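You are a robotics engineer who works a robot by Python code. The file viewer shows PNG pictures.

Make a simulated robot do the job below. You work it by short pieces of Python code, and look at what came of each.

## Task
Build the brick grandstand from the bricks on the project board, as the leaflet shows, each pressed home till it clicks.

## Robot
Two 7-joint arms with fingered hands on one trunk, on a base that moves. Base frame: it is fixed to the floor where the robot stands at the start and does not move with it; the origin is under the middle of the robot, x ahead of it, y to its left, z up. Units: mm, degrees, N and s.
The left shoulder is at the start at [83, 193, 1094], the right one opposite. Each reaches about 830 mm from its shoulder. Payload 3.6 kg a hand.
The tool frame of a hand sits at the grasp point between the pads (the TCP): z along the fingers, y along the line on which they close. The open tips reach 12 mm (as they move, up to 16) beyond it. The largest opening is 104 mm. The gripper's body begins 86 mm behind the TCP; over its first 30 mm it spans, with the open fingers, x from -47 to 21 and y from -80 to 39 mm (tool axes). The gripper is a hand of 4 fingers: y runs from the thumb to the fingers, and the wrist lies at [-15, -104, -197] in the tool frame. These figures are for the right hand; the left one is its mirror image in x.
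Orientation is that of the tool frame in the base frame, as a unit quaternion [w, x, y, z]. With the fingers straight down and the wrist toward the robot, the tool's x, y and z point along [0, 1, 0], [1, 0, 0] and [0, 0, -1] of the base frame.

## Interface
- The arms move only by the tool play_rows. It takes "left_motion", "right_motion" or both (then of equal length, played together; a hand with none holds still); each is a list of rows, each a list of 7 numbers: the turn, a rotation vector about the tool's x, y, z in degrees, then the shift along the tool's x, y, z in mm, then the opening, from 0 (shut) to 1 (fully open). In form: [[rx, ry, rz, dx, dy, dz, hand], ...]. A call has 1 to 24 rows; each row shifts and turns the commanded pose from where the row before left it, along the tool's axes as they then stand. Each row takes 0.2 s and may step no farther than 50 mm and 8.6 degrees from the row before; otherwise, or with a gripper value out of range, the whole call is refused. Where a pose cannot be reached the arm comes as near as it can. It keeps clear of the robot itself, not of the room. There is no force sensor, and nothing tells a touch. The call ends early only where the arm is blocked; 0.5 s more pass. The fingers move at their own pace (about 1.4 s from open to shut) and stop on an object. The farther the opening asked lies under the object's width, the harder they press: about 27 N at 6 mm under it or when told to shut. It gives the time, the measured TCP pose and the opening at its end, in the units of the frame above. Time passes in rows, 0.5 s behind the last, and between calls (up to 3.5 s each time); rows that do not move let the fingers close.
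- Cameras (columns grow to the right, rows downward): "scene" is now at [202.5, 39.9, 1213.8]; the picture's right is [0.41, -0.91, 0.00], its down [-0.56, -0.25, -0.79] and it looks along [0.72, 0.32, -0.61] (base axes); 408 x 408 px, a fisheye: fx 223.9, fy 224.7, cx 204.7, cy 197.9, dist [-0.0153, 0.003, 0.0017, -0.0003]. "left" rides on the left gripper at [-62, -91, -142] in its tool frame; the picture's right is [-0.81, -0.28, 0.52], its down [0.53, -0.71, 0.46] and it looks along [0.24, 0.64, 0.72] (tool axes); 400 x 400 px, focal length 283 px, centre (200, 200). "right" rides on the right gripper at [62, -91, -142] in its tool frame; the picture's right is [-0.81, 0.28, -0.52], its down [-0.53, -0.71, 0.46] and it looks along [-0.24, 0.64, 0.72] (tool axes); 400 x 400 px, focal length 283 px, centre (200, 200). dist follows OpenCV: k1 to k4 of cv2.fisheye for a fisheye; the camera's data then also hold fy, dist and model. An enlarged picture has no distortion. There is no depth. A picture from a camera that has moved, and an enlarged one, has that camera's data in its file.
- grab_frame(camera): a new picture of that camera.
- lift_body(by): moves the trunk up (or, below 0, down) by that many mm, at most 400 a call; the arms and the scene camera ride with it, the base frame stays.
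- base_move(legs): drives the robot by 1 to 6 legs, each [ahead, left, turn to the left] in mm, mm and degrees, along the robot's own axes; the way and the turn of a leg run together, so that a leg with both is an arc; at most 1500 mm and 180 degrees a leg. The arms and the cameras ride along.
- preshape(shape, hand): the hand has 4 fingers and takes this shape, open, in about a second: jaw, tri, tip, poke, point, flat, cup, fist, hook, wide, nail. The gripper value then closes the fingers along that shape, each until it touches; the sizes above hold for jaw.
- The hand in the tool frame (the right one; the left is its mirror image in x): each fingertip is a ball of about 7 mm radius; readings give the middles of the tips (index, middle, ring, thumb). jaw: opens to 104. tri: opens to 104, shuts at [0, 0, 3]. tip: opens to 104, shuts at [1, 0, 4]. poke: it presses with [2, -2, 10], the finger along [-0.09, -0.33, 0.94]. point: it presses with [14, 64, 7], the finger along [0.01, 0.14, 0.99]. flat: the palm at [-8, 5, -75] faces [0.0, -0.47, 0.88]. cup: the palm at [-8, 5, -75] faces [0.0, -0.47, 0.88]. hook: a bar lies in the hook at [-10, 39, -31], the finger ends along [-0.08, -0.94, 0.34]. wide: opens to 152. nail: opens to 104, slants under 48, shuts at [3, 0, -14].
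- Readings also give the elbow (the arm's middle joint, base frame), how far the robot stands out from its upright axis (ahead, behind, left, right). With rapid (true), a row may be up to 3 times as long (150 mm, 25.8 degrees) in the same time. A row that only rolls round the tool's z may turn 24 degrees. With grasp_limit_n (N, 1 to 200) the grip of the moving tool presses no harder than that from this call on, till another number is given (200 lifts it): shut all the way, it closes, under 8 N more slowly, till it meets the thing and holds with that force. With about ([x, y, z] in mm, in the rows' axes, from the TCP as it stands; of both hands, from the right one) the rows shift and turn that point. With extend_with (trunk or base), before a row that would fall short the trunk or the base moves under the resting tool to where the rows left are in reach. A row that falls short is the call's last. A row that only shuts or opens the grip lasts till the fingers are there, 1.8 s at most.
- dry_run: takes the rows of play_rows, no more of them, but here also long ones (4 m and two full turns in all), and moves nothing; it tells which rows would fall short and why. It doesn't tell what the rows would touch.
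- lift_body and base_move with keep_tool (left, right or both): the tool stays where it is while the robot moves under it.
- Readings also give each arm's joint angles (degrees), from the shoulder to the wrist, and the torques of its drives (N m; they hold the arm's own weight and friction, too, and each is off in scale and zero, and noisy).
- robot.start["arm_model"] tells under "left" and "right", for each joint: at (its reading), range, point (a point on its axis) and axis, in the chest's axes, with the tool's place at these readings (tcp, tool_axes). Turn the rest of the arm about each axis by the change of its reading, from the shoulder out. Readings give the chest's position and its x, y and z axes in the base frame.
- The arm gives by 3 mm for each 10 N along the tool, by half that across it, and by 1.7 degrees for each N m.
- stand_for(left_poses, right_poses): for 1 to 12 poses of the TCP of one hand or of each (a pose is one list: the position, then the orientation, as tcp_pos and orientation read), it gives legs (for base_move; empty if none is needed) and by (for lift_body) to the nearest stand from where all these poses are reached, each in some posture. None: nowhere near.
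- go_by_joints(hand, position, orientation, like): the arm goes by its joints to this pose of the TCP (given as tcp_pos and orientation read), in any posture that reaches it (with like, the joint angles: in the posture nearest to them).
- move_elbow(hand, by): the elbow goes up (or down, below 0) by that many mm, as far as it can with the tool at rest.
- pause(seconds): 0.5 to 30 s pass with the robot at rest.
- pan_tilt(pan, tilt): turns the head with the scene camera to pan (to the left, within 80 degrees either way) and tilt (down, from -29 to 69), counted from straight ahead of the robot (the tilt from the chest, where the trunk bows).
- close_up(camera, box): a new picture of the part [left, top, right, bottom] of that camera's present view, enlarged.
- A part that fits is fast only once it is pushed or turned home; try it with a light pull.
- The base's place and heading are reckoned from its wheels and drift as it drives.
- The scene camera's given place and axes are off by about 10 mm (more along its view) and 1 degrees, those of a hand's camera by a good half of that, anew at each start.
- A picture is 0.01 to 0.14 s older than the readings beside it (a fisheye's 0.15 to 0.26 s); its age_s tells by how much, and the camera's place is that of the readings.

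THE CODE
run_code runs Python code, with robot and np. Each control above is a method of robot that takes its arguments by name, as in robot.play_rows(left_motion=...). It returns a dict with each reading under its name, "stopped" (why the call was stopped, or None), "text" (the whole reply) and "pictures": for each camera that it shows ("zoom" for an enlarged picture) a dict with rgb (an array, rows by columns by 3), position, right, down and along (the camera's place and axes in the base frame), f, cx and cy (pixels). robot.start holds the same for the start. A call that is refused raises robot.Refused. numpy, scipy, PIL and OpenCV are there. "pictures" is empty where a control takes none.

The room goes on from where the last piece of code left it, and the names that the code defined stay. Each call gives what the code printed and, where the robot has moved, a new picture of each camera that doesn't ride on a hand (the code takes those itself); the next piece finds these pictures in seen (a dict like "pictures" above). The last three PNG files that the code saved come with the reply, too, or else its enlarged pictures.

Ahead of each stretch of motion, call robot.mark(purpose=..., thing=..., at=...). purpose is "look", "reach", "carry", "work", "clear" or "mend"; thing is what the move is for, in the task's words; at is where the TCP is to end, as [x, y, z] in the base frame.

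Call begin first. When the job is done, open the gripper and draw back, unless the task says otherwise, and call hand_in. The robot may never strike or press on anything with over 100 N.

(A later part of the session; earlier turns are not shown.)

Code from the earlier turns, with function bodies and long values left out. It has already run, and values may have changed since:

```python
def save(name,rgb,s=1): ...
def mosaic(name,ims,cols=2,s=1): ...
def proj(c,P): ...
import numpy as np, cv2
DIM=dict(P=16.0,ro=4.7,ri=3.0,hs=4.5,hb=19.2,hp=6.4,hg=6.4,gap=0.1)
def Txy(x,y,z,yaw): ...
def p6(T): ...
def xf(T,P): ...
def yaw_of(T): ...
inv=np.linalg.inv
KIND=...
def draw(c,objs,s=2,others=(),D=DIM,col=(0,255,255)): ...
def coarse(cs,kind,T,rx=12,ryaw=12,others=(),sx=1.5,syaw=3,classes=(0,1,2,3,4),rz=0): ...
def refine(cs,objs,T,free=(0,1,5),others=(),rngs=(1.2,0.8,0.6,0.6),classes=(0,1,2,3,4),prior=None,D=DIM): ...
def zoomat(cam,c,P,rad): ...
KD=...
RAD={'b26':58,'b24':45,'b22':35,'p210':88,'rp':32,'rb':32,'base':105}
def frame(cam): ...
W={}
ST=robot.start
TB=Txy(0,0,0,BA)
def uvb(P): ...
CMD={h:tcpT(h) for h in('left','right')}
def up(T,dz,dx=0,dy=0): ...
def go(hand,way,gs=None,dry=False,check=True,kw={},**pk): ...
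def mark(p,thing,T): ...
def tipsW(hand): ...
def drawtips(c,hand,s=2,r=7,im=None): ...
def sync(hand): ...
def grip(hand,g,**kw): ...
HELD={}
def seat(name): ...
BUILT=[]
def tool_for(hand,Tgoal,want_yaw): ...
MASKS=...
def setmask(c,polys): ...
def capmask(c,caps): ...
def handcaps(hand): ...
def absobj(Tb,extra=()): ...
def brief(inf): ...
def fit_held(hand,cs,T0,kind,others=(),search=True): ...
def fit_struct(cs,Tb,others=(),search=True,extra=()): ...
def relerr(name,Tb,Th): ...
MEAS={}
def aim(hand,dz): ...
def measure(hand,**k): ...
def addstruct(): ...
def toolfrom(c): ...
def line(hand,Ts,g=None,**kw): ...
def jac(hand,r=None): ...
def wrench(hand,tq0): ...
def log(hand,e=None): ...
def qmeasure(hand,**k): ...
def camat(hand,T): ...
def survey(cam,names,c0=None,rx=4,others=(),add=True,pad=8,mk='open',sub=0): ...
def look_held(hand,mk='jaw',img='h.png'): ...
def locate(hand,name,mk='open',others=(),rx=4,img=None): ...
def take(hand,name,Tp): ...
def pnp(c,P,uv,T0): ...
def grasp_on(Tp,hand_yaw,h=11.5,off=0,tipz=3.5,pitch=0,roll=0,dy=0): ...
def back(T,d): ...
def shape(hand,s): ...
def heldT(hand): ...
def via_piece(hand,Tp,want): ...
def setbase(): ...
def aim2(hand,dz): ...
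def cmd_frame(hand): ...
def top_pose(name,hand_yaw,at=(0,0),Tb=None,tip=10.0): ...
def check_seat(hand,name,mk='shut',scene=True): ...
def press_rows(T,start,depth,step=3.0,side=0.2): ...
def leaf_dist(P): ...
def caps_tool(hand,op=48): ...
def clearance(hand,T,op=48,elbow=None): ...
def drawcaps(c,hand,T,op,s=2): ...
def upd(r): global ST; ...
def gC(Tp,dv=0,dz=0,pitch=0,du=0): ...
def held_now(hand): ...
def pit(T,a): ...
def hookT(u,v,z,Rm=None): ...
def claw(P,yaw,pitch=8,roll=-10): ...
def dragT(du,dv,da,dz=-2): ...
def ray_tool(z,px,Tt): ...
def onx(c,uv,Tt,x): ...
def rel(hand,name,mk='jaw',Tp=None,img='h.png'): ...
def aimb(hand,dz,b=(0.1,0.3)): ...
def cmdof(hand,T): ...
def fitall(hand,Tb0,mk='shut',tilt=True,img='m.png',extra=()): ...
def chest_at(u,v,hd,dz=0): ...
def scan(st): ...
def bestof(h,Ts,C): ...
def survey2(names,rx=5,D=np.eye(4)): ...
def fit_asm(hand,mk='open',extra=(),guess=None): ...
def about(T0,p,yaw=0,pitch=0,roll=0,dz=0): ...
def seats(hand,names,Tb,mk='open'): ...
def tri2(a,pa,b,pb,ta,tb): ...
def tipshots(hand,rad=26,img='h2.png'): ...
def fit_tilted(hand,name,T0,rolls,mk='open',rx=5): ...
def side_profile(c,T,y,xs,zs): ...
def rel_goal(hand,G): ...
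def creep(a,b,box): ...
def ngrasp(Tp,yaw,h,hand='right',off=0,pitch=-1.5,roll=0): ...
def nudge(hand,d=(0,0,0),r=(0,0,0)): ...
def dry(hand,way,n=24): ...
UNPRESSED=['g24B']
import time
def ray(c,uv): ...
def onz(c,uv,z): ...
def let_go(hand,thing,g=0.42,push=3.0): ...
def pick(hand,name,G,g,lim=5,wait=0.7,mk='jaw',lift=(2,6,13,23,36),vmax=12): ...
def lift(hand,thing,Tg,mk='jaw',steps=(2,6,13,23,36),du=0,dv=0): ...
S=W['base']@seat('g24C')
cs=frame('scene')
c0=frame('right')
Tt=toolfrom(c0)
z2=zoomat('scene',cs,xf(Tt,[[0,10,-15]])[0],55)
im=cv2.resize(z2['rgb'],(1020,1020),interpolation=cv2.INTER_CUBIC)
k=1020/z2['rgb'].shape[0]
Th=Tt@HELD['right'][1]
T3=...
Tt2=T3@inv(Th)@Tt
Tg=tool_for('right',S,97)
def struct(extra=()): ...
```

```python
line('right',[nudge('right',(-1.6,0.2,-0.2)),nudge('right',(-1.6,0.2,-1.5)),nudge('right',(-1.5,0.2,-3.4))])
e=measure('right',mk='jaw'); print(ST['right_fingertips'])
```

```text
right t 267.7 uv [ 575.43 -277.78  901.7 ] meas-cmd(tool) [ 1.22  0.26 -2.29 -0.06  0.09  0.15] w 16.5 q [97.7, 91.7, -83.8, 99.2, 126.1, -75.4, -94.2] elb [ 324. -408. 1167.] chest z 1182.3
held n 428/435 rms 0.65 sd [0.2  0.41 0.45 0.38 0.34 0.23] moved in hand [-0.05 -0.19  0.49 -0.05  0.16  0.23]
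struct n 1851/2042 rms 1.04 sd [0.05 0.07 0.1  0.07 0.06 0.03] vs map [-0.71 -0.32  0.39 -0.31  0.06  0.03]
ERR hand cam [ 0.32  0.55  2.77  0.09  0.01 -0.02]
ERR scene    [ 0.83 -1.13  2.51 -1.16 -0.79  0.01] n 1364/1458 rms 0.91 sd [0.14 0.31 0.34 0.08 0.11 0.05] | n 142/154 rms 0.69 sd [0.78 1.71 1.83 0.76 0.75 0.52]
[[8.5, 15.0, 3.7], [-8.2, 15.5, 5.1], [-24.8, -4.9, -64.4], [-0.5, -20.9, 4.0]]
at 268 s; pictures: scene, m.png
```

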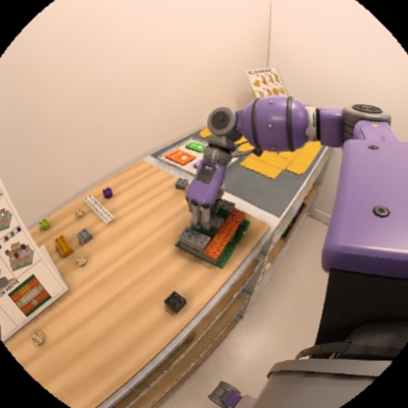

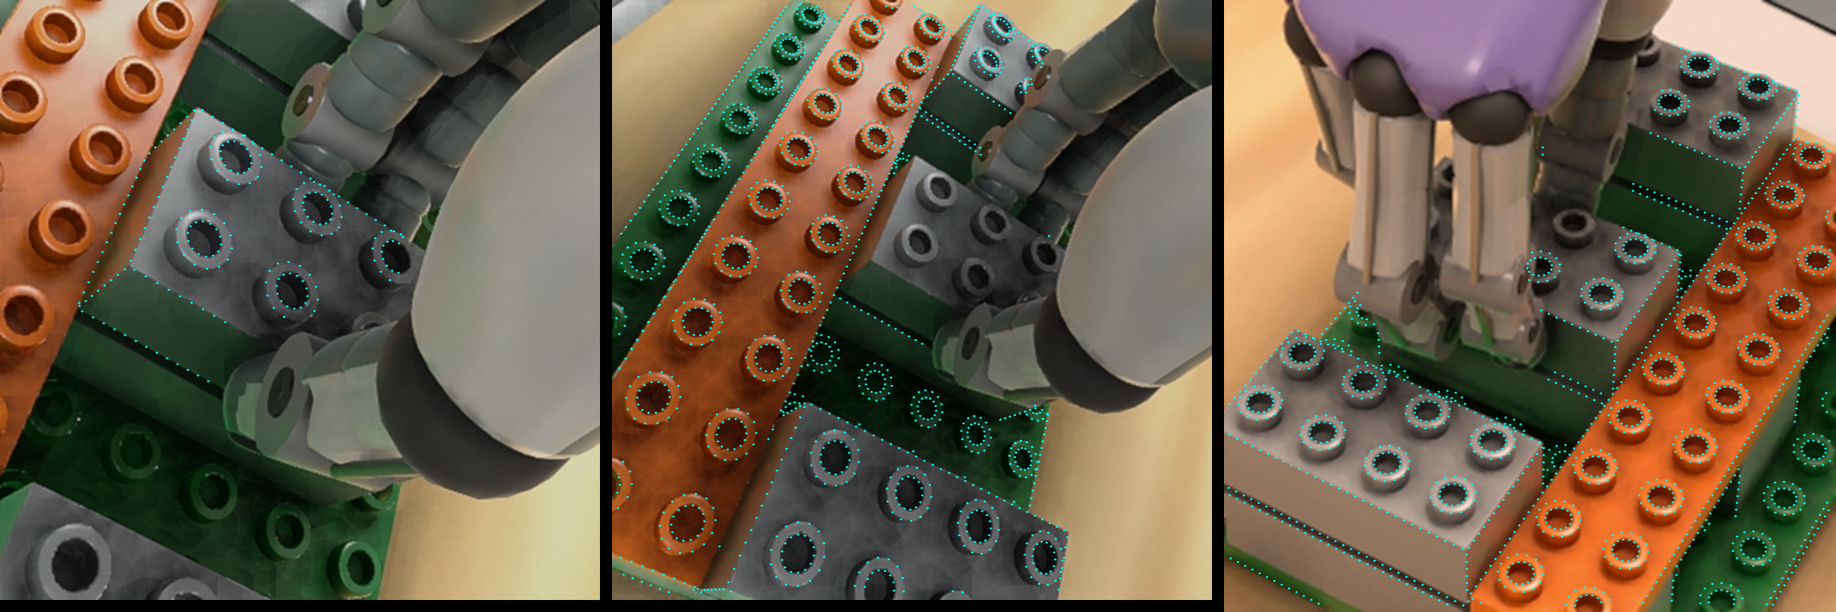

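```python
def press_pose(name,yaw,at=-8,hand='right',Tb=None):
    S=(W['base'] if Tb is None else Tb)@seat(name); s=1 if hand=='right' else -1
    return grasp_on(S,yaw,h=DIM[KIND[KD[name]][2]]+4.3+7.8,off=at-2.5*s,tipz=-14.2,pitch=-2,dy=2.0)
T0=let_go('right','grey 2x4 brick',g=0.37,push=2.5)
T1=up(T0,32); T1[:3,3]-=T0[:3,1]*2
T0b=up(T0,4); T0b[:3,3]-=T0[:3,1]*2
go('right',[T0b,T1],[0.37,0.37],vmax=14,check=False,rad=4)
shape('right','nail')
P0=press_pose('g24C',97)
mark('reach','grey 2x4 brick',P0)
grip('right',0.02,grasp_limit_n=1)
go('right',[up(P0,9)],[0.02],vmax=12,check=False)
c0=frame('right'); Tt=toolfrom(c0)
Tb=fit_asm('right',guess=W['base'])
print(xf(inv(Tb@seat('g24C'))@Tt,ST['right_fingertips']).round(1))
seats('right',['g24A','g24C'],Tb)
```

```text
grip 38.6 [[8.9, 26.9, 5.3], [-8.9, 26.8, 4.1], [-24.8, -6.7, -55.6], [0.0, -28.0, 2.6]] None
right t 271.2 uv [ 577.07 -279.49  935.5 ] meas-cmd(tool) [-0.2   0.38 -2.57 -0.06  0.09  0.15] w 37.7 q [99.6, 92.9, -80.1, 100.2, 126.4, -80.0, -91.1] elb [ 317. -411. 1174.] chest z 1182.8
nail 98.8 [[0.4, 56.6, 3.2], [-8.6, -5.1, -45.3], [-24.8, -6.7, -55.6], [-0.6, -58.9, 2.7]] None
grip 4.3 [[4.2, 8.6, -13.0], [-9.0, -4.2, -48.4], [-24.8, -6.7, -55.6], [1.7, -10.6, -15.3]] None
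right t 278.0 uv [ 586.15 -277.9   911.2 ] meas-cmd(tool) [ 0.05  0.49 -0.81 -0.11 -0.02  0.12] w 2.9 q [97.2, 89.8, -81.8, 95.3, 128.7, -78.7, -95.6] elb [ 331. -409. 1165.] chest z 1182.8
0.74 n 621/2041 rms 1.07 sd [0.15 0.16 0.2  0.14 0.22 0.09] uv [ 566.43 -280.45  861.01] rot [0.51 0.62 8.  ] corner h [2.5 3.8 0.9 2.2]
[[-0.7  7.7 41. ]
 [12.  -6.  74.9]
 [27.7 -8.9 82.2]
 [ 0.8 -9.3 41. ]]
ref n 778/3049 rms 1.12 sd [0.12 0.13 0.2  0.17 0.19 0.07]
g24A [ 0.79  2.12  0.24  4.27 -0.34 -0.19] n 216/632 rms 1.00 sd [0.52 0.58 0.62 1.42 0.8  0.24]
g24C [-0.22  1.84 -0.76  3.91  2.25  1.99] n 132/503 rms 1.21 sd [0.63 1.04 1.09 1.25 0.82 0.64]
at 278 s; pictures: scene, m.png
```

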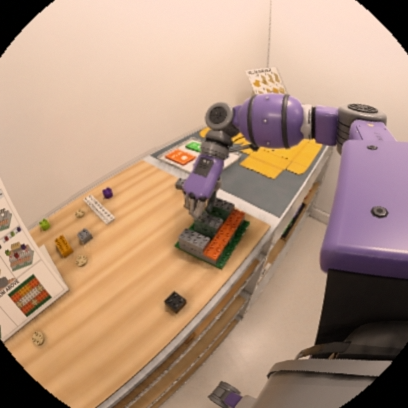

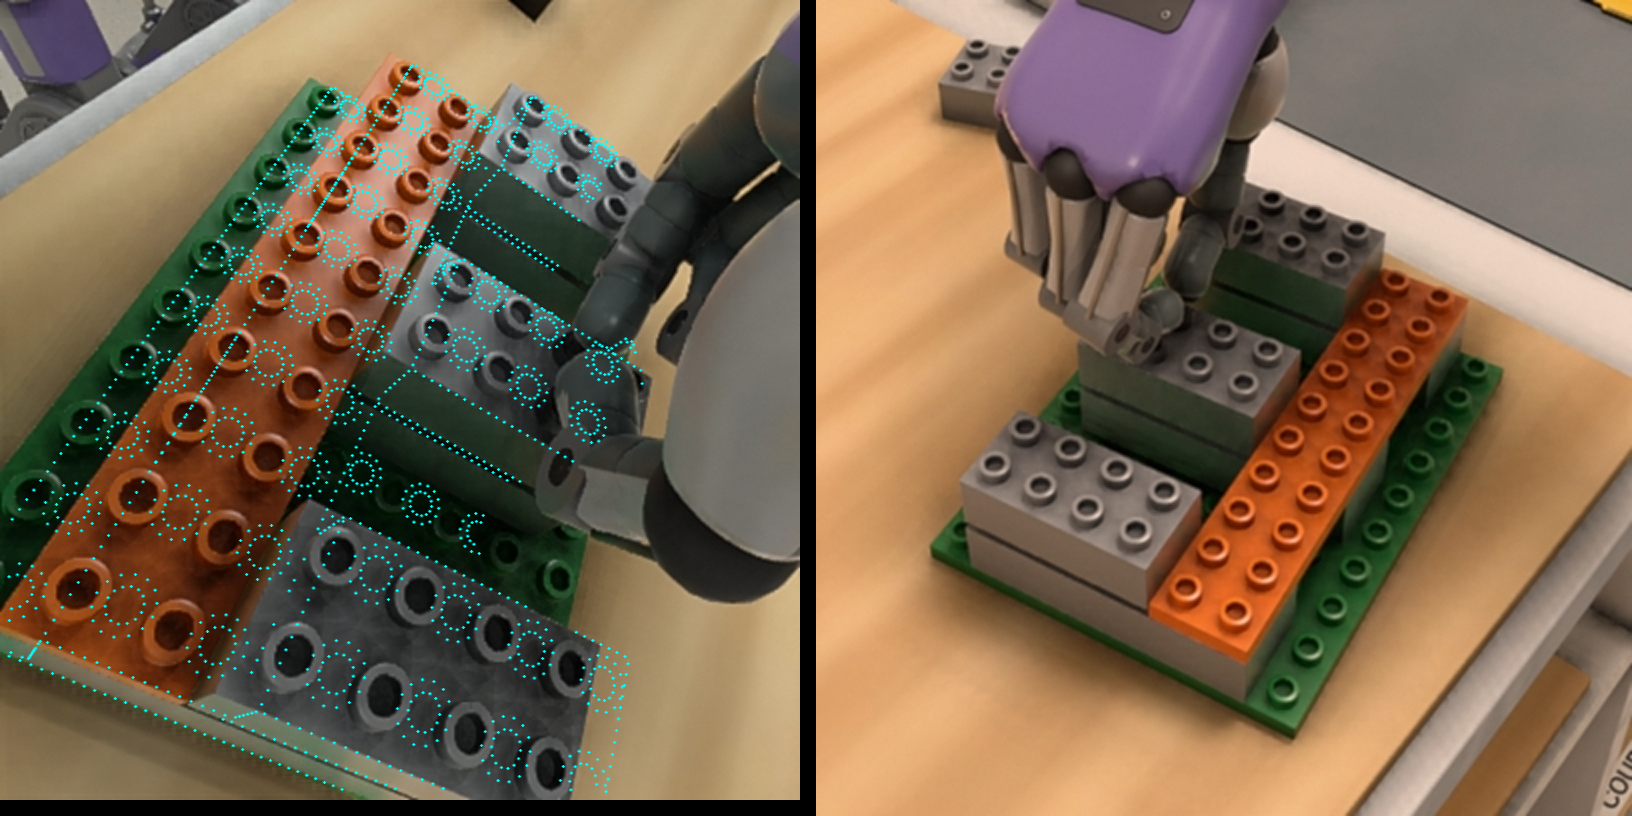

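```python
def look_struct(hand,names=(),mk='open',img='m.png',tips_on=None):
    c0=frame(hand); Tt=toolfrom(c0); zb=setmask(zoomat(hand,c0,W['base'][:3,3]+[0,0,20],95),MASKS[mk])
    Tb,inf=fit_struct([zb],W['base']); print('struct',brief(inf),'vs map',p6(inv(W['base'])@Tb),'uv',uvb(Tb[:3,3])[0],round(yaw_of(inv(TB)@Tb),2))
    if tips_on: print('tips',xf(inv(Tb@seat(tips_on))@Tt,ST[hand+'_fingertips']).round(1)[[0,3]].tolist())
    if names:
        zs={n:setmask(zoomat(hand,c0,(Tb@seat(n))[:3,3]+[0,0,10],min(RAD[KD[n]],62)+4),MASKS[mk]) for n in names}
        ob=struct(); nm=['base']+BUILT
        Tr,inf=refine([zb]+list(zs.values()),[o for o,n in zip(ob,nm) if n not in names and n not in UNPRESSED],Tb,free=range(6),others=[(o[0],Tb@o[1]) for o,n in zip(ob,nm) if n in names or n in UNPRESSED],rngs=(1.2,0.9,0.7,0.6),prior=[8,8,4,1,1,3]); print('ref',brief(inf))
        for n in names:
            oth=[(o[0],Tr@o[1]) for o,m in zip(ob,nm) if m!=n and m!='base']; best=None
            for dz in (0,1.2,2.5):
                T,i=refine([zb,zs[n]],KD[n],Tr@seat(n)@Txy(0,0,dz,0),free=range(6),others=oth,rngs=(1.4,1.0,0.7,0.6),prior=[8,8,8,12,12,12])
                if best is None or i['n']>best[1]['n']: best=(T,i)
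            print(n,relerr(n,Tr,best[0]),brief(best[1]))
    z3=zoomat('scene',frame('scene'),Tb[:3,3]+[0,0,30],105)
    mosaic(img,[drawtips(zb,hand,im=draw(zb,absobj(Tb),2)),cv2.resize(z3['rgb'],(816,816),interpolation=cv2.INTER_CUBIC)],2,1.0)
    MEAS.update(Tb=Tb,Tt=Tt,cmd=CMD[hand].copy()); return Tb
Tb=look_struct('right',['g24A','g24C','g24B'],tips_on='g24C')
```

```text
struct n 1797/2086 rms 1.13 sd [0.06 0.08 0.11 0.07 0.09 0.04] vs map [-0.24  2.37  1.03  0.16 -0.11  0.39] uv [ 559.77 -281.99  861.09] 7.95
tips [[6.9, 7.9, 40.8], [8.4, -9.1, 40.7]]
ref n 2693/2948 rms 0.96 sd [0.04 0.08 0.11 0.07 0.07 0.03]
g24A [ 0.15  0.3   3.01  0.22 -0.14 -0.01] n 691/696 rms 0.70 sd [0.2  0.14 0.27 0.3  0.33 0.13]
g24C [ 0.15  0.7   2.46 -0.07  0.6   0.1 ] n 473/631 rms 0.92 sd [0.21 0.4  0.45 0.37 0.42 0.29]
g24B [ 0.31  1.39  2.06 -0.44  0.25  0.01] n 340/385 rms 0.71 sd [0.21 0.91 0.71 0.41 0.4  0.33]
at 278 s; pictures: m.png
```

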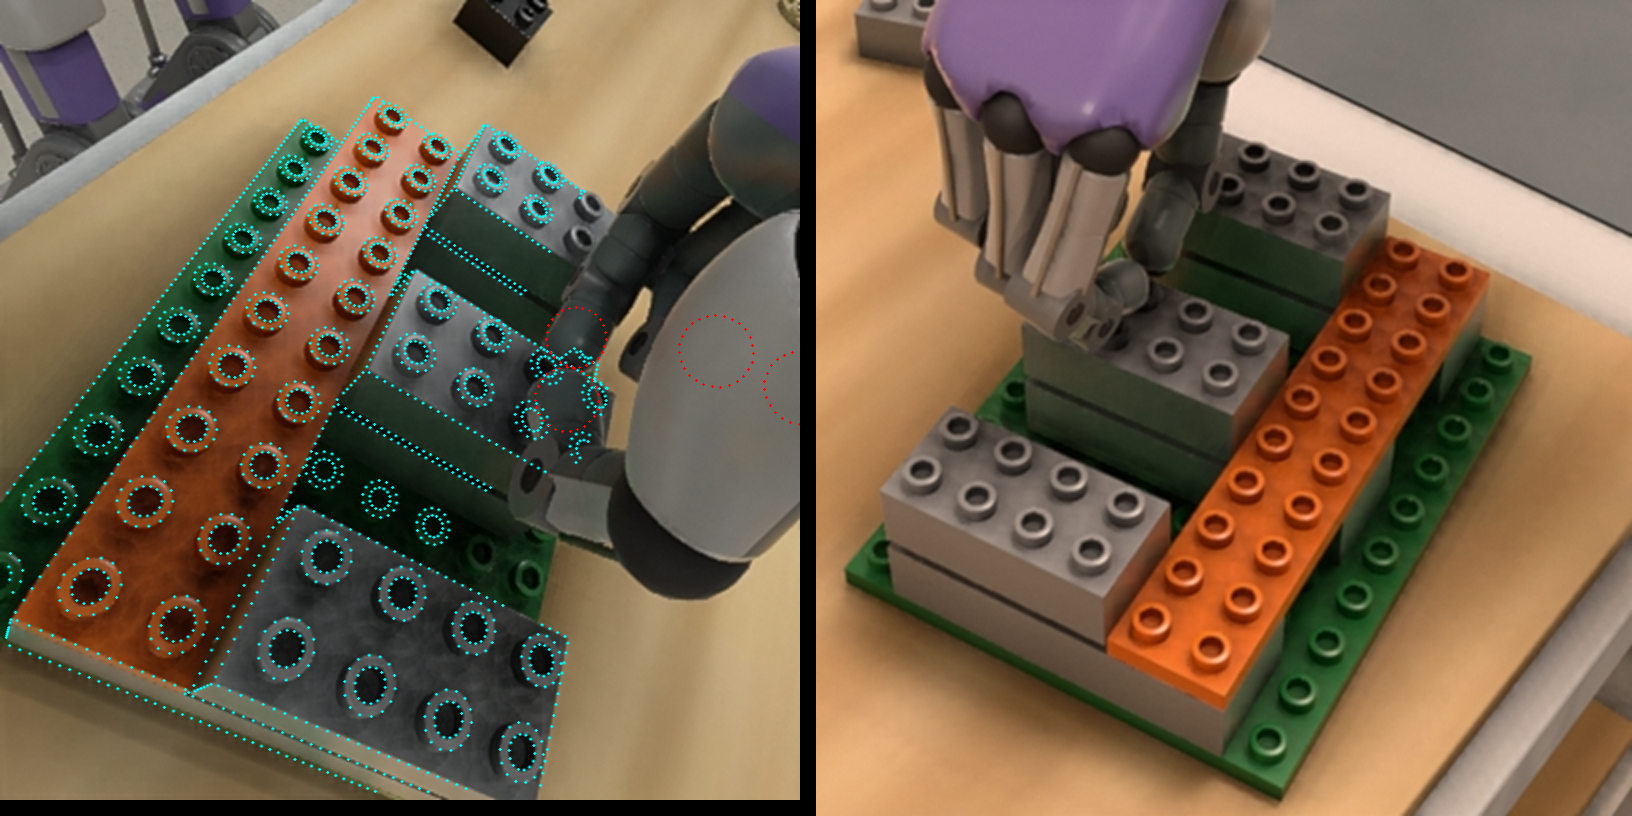

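```python
def press(hand,thing,P0,depth=24,start=5,side=0.125,back=11,step=4.0):
    mark('work',thing,up(P0,-4))
    tq0=np.array(ST[hand+'_joint torques'],float)
    line(hand,[up(P0,start)]+press_rows(P0,start,depth,step=step,side=side))
    w,dt=wrench(hand,tq0); print('force(tool)',w.round(1),'tips',np.array(ST[hand+'_fingertips'])[[0,3]].tolist())
    tipshots(hand,rad=40,img='p.png')
    if back:
        mark('clear',thing,up(P0,back))
        P1=P0.copy(); line(hand,[press_rows(P0,-depth*0.6+step,depth*0.6,step=step,side=side)[-1],up(P0,0),up(P0,back*0.6),up(P0,back)],quiet=True)
P0=up(CMD['right'],-9.4); P0[:3,3]+=Tb[:3,:3]@[0.3,0.6,0]
press('right','grey 2x4 brick',P0,depth=23)
UNPRESSED.remove('g24C')
Tb=look_struct('right',['g24C'],tips_on='g24C')
```

```text
right t 280.0 uv [ 586.25 -276.66  897.  ] meas-cmd(tool) [  0.09   4.61 -18.98  -0.59  -0.49   0.11] w 9.2 q [95.0, 88.8, -82.3, 93.8, 129.4, -76.7, -98.0] elb [ 335. -406. 1163.] chest z 1183.3
force(tool) [  4.2   9.  -36.1] tips [[3.5, 7.9, -16.9], [1.4, -7.6, -19.4]]
struct n 1175/2084 rms 1.27 sd [0.07 0.13 0.17 0.11 0.12 0.05] vs map [ 1.64  2.4   0.39 -0.08 -0.27  0.53] uv [ 561.62 -281.72  860.45] 8.1
tips [[6.1, 10.0, 43.3], [8.0, -8.0, 43.3]]
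ref n 1111/1712 rms 1.21 sd [0.06 0.16 0.23 0.14 0.13 0.05]
g24C [ 0.21  2.46 -0.18  0.88  0.4   0.07] n 453/589 rms 0.88 sd [0.25 0.46 0.49 0.42 0.45 0.3 ]
at 281 s; pictures: scene, p.png, m.png
```

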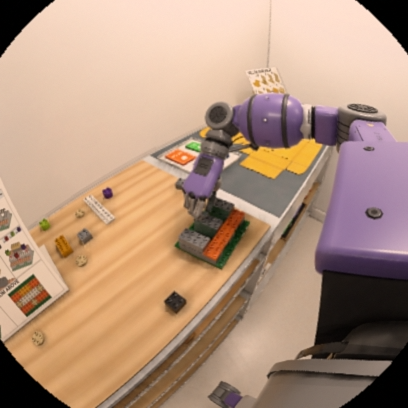

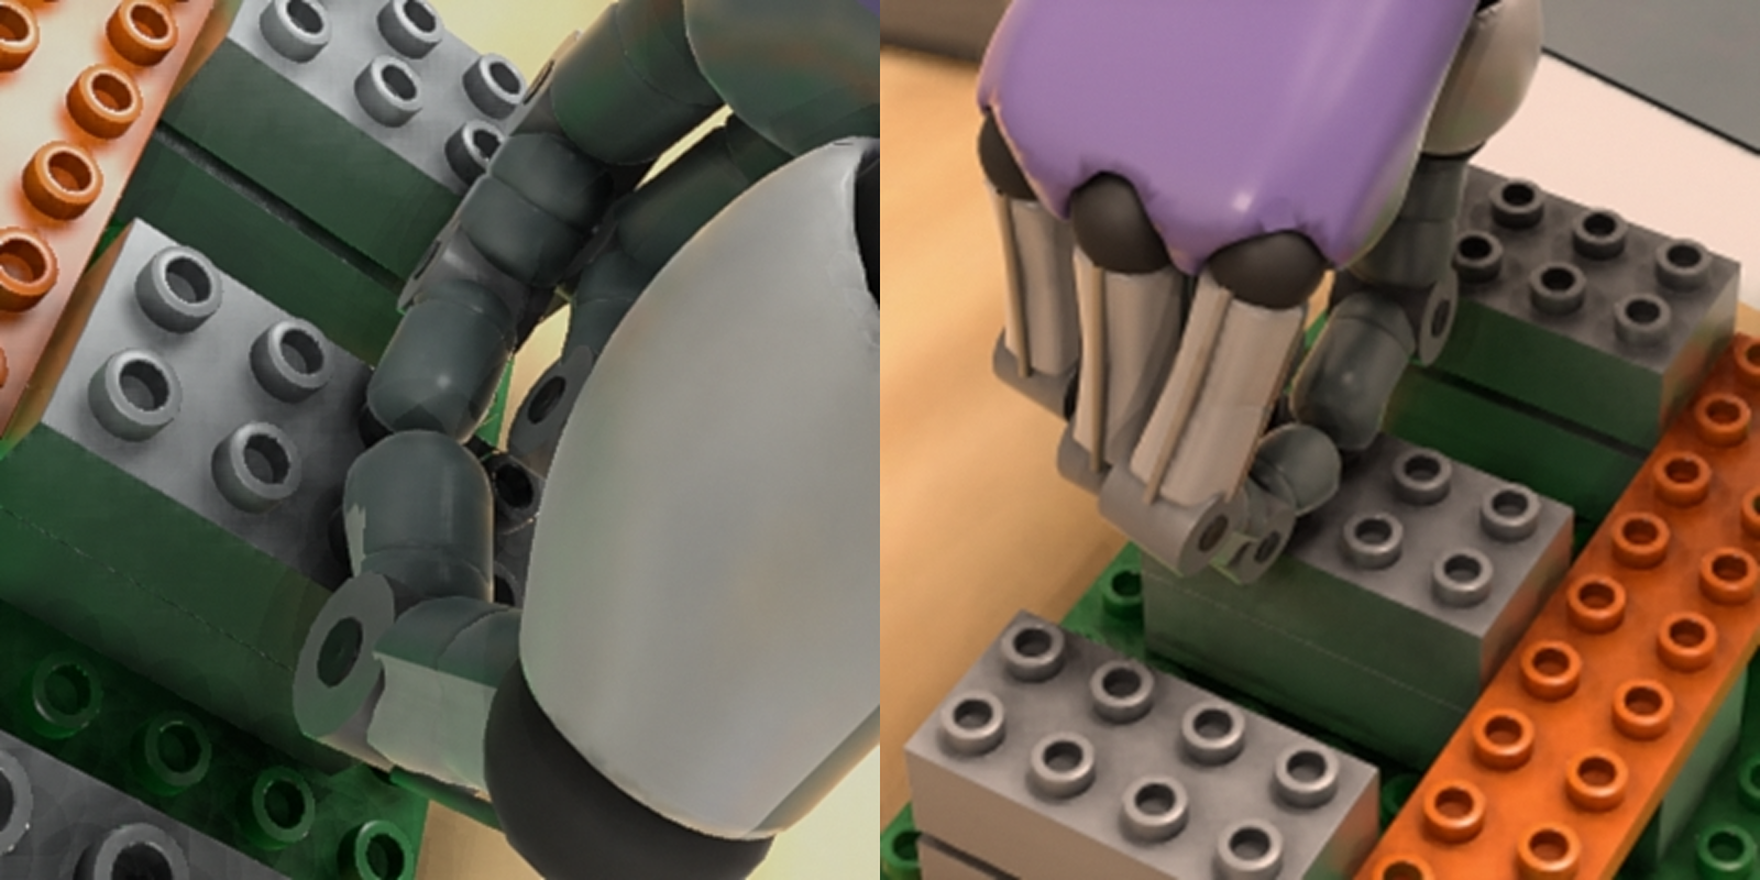

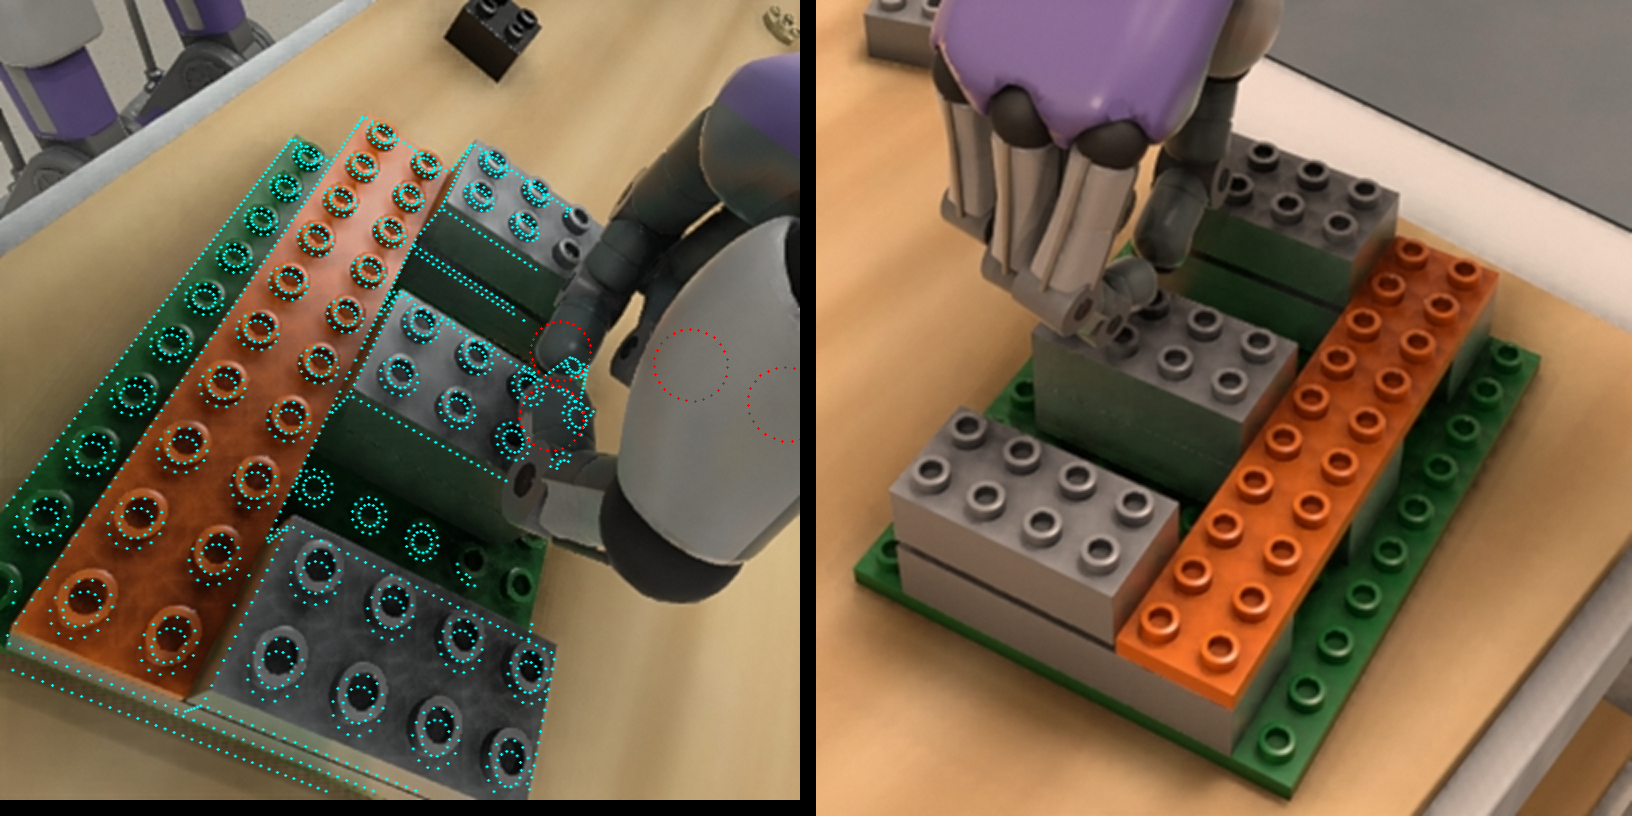

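```python
_fs=fit_struct
def fit_struct(cs,Tb,others=(),search=True,extra=()):
    T,inf=_fs(cs,Tb,others,search,extra)
    if inf['n']>0.85*inf['tot'] or not search: return T,inf
    best=(T,inf); ob=struct(extra)
    T,inf=refine(cs,ob,T,free=range(6),others=others,rngs=(2.5,2.0,1.4,1.0,0.7,0.6),prior=[8,8,4,.4,.4,3])
    if inf['n']>best[1]['n']: best=(T,inf)
    for d in ((0,3),(0,-3),(3,0),(-3,0)):
        if best[1]['n']>0.85*best[1]['tot']: break
        T,inf=refine(cs,ob,Tb@Txy(d[0],d[1],0,0),free=range(6),others=others,rngs=(2.2,1.6,1.0,0.7,0.6),prior=[8,8,4,.4,.4,3])
        if inf['n']>best[1]['n']: best=(T,inf)
    return best
Tb=look_struct('right',['g24C'],tips_on='g24C'); setbase()
```

```text
struct n 1279/2028 rms 1.51 sd [0.08 0.13 0.17 0.11 0.13 0.05] vs map [ 2.04  1.75  3.15 -0.1  -1.63  0.49] uv [ 562.11 -282.31  863.21] 8.06
tips [[7.3, 10.6, 40.0], [9.1, -7.3, 40.0]]
ref n 1118/1724 rms 1.33 sd [0.07 0.14 0.22 0.14 0.14 0.05]
g24C [ 0.28  3.42 -2.92  0.77  1.37 -0.08] n 450/587 rms 0.85 sd [0.25 0.46 0.5  0.42 0.47 0.31]
at 281 s; pictures: m.png
```

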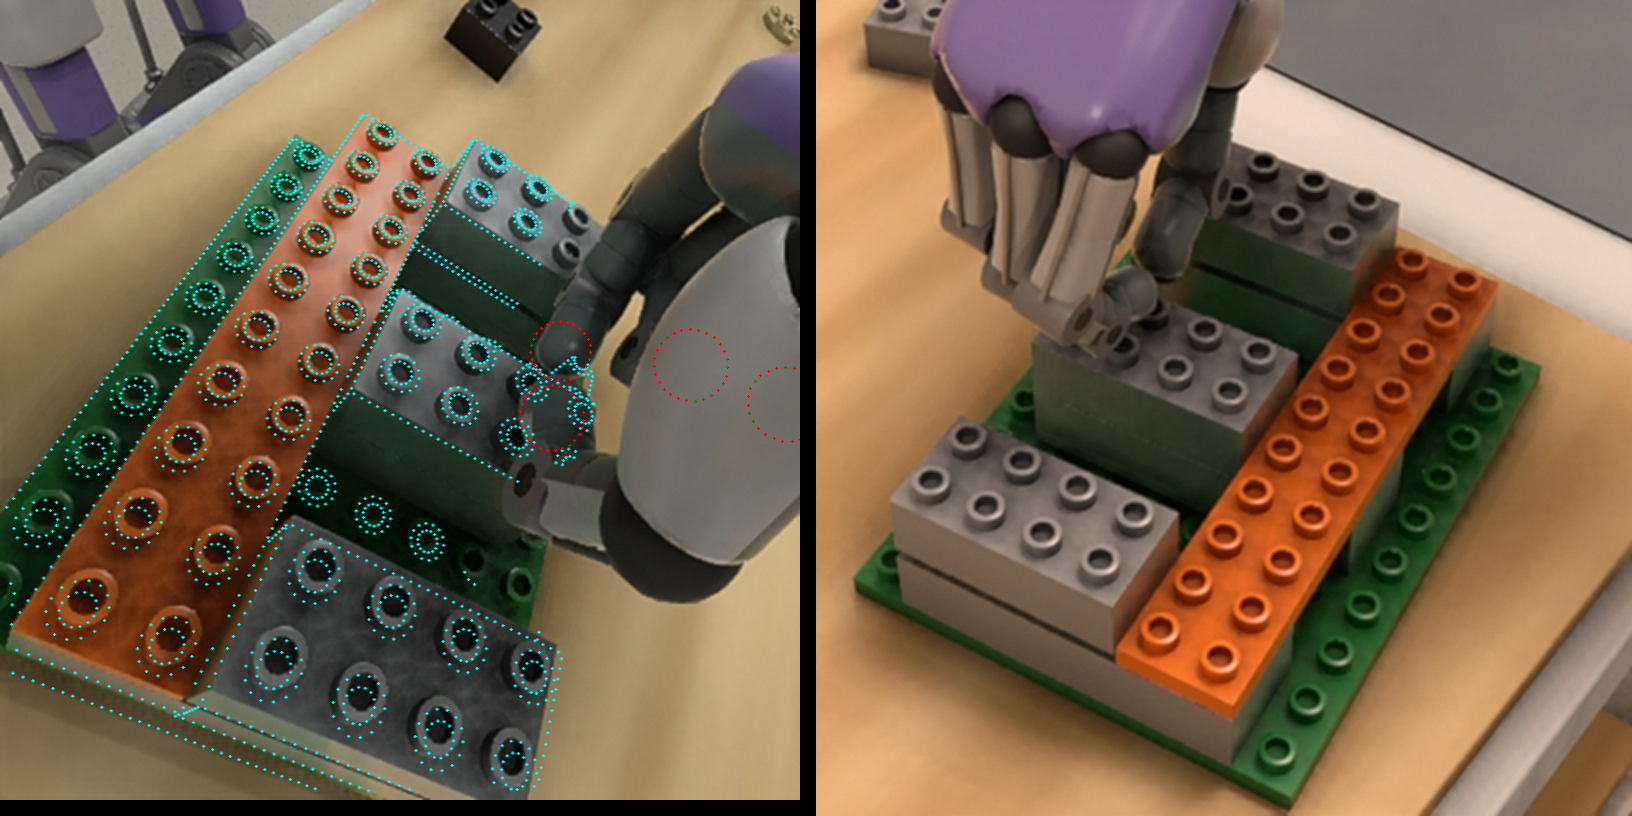

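```python
def fit_struct(cs,Tb,others=(),search=True,extra=()):
    ob=struct(extra); best=None; pr=[8,8,4,.4,.4,3]
    starts=[(0,0),(0,2.5),(0,-2.5),(2.5,0),(-2.5,0),(0,5),(0,-5),(2.5,2.5),(-2.5,2.5),(2.5,-2.5),(-2.5,-2.5),(5,0),(-5,0),(2.5,5),(-2.5,5),(2.5,-5),(-2.5,-5)] if search else [(0,0)]
    for k,d in enumerate(starts):
        T,inf=refine(cs,ob,Tb@Txy(d[0],d[1],0,0),free=(0,1,5),others=others,rngs=(1.6,1.2),prior=[8,8,3])
        T,inf=refine(cs,ob,T,free=range(6),others=others,rngs=(1.0,0.7,0.6),prior=pr)
        if best is None or inf['n']/inf['tot']>best[1]['n']/best[1]['tot']: best=(T,inf)
        if inf['n']>0.85*inf['tot']: break
    return best
W['base']=TB@Txy(559.77,-281.99,860.4-TB[2,3],7.95); print(W['base'][:3,3])
t0=time.time(); Tb=look_struct('right',['g24C'],tips_on='g24C'); print(time.time()-t0)
```

```text
[622.   -82.78 860.4 ]
struct n 1806/2101 rms 1.11 sd [0.06 0.09 0.12 0.08 0.1  0.04] vs map [ 1.71  1.99  0.24 -0.15 -0.16  0.06] uv [ 561.19 -279.78  860.64] 8.01
tips [[6.2, 7.9, 43.1], [8.0, -10.0, 43.2]]
ref n 1492/1673 rms 0.97 sd [0.05 0.11 0.14 0.1  0.1  0.04]
g24C [ 0.17  0.7  -0.59  0.75  0.17  0.14] n 446/587 rms 0.83 sd [0.26 0.47 0.5  0.43 0.48 0.31]
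8.73271656036377
at 281 s; pictures: m.png
```

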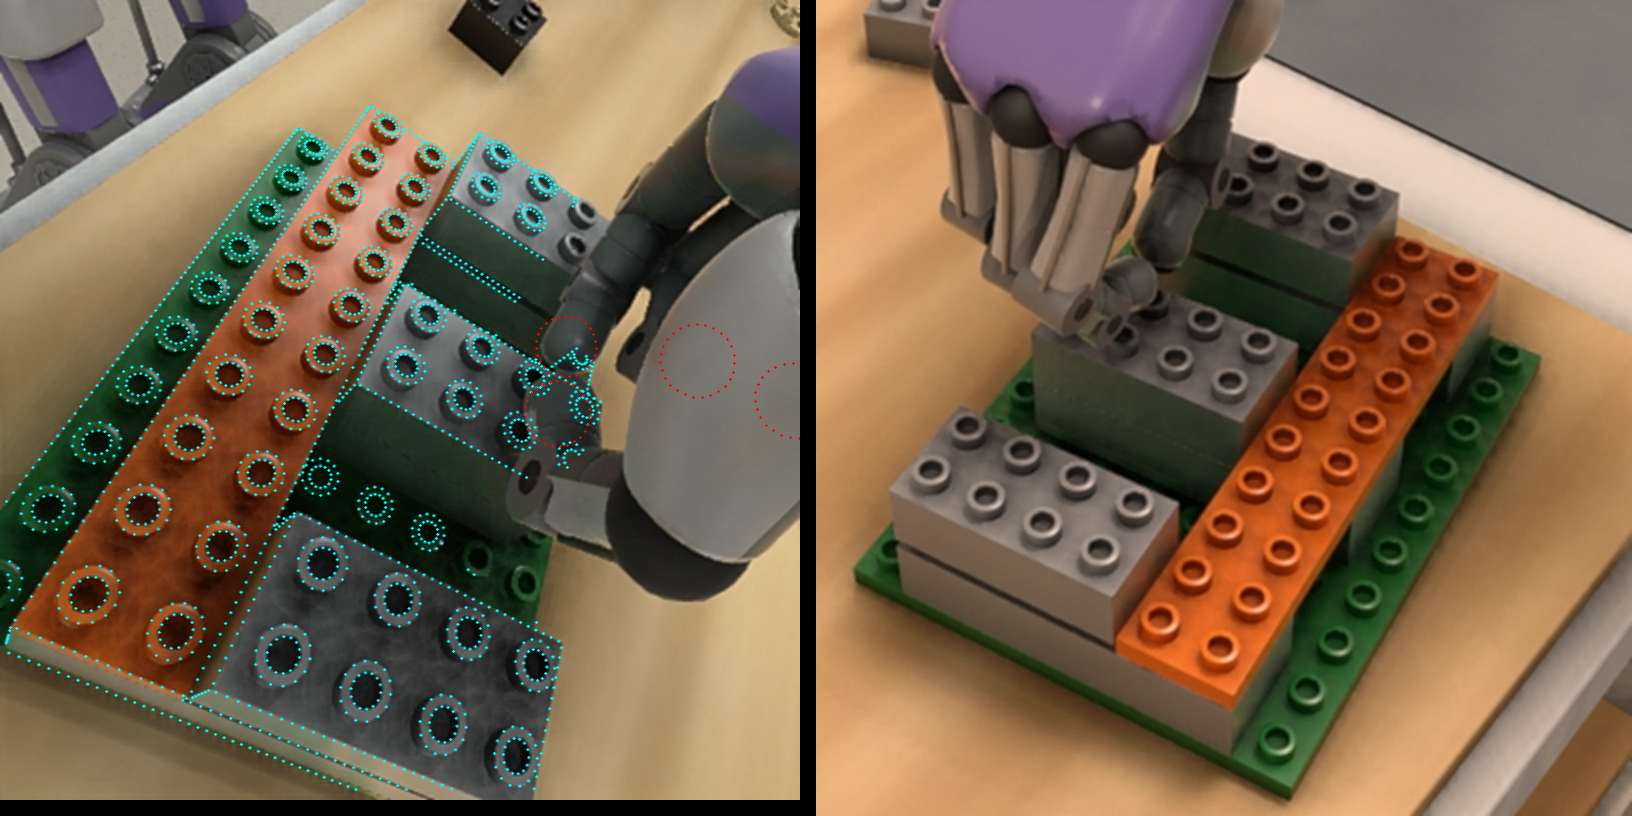

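```python
setbase()
def Pfrom(hand,name,at):
    "command that puts the two tips on the stud pair, from the last look (same hand heading)"
    Tb=MEAS['Tb']; tp=xf(MEAS['Tt'],ST[hand+'_fingertips'])[[0,3]].mean(0)
    S=Tb@seat(name); goal=S[:3,3]+Tb[:3,:3]@[at[0],at[1],DIM[KIND[KD[name]][2]]+4.3+7.8]
    T=MEAS['cmd'].copy(); T[:3,3]+=goal-tp; return T
PA_=Pfrom('right','g24A',(8,0)); PB_=Pfrom('right','g24B',(8,0))
mark('reach','grey 2x4 brick',PA_)
go('right',[up(PA_,13),up(PA_,8)],vmax=30,check=False,rad=6,kw={})
tipshots('right',rad=40,img='a.png')
press('right','grey 2x4 brick',PA_,depth=23,side=0.16,back=12)
UNPRESSED.remove('g24A')
Tb=look_struct('right',['g24A'],tips_on='g24A')
```

```text
right t 282.9 uv [ 595.25 -338.76  908.9 ] meas-cmd(tool) [ 0.76  1.35 -0.56 -0.14  0.09  0.12] w 2.5 q [94.6, 87.4, -78.8, 80.3, 129.5, -87.0, -105.2] elb [ 346. -405. 1164.] chest z 1182.1
right t 284.9 uv [ 598.18 -339.75  896.4 ] meas-cmd(tool) [ -2.03   4.31 -19.1   -0.57  -0.6    0.36] w 10.2 q [92.5, 86.3, -79.1, 78.2, 130.6, -85.6, -107.7] elb [ 351. -404. 1156.] chest z 1182.4
force(tool) [  1.7  10.  -34.5] tips [[4.0, 9.2, -18.2], [3.2, -6.9, -18.8]]
struct n 1617/1928 rms 1.05 sd [0.05 0.18 0.16 0.06 0.08 0.04] vs map [-2.08 -2.41  0.58  0.01 -0.24  0.02] uv [ 559.46 -282.47  861.22] 8.03
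tips [[8.0, 10.7, 41.4], [8.9, -7.4, 43.2]]
ref n 1510/1706 rms 0.95 sd [0.05 0.18 0.16 0.08 0.09 0.04]
g24A [ 0.35  1.2  -1.02  0.65 -0.08  0.18] n 461/596 rms 0.90 sd [0.23 0.43 0.46 0.41 0.4  0.27]
at 286 s; pictures: scene, a.png, p.png, m.png
```

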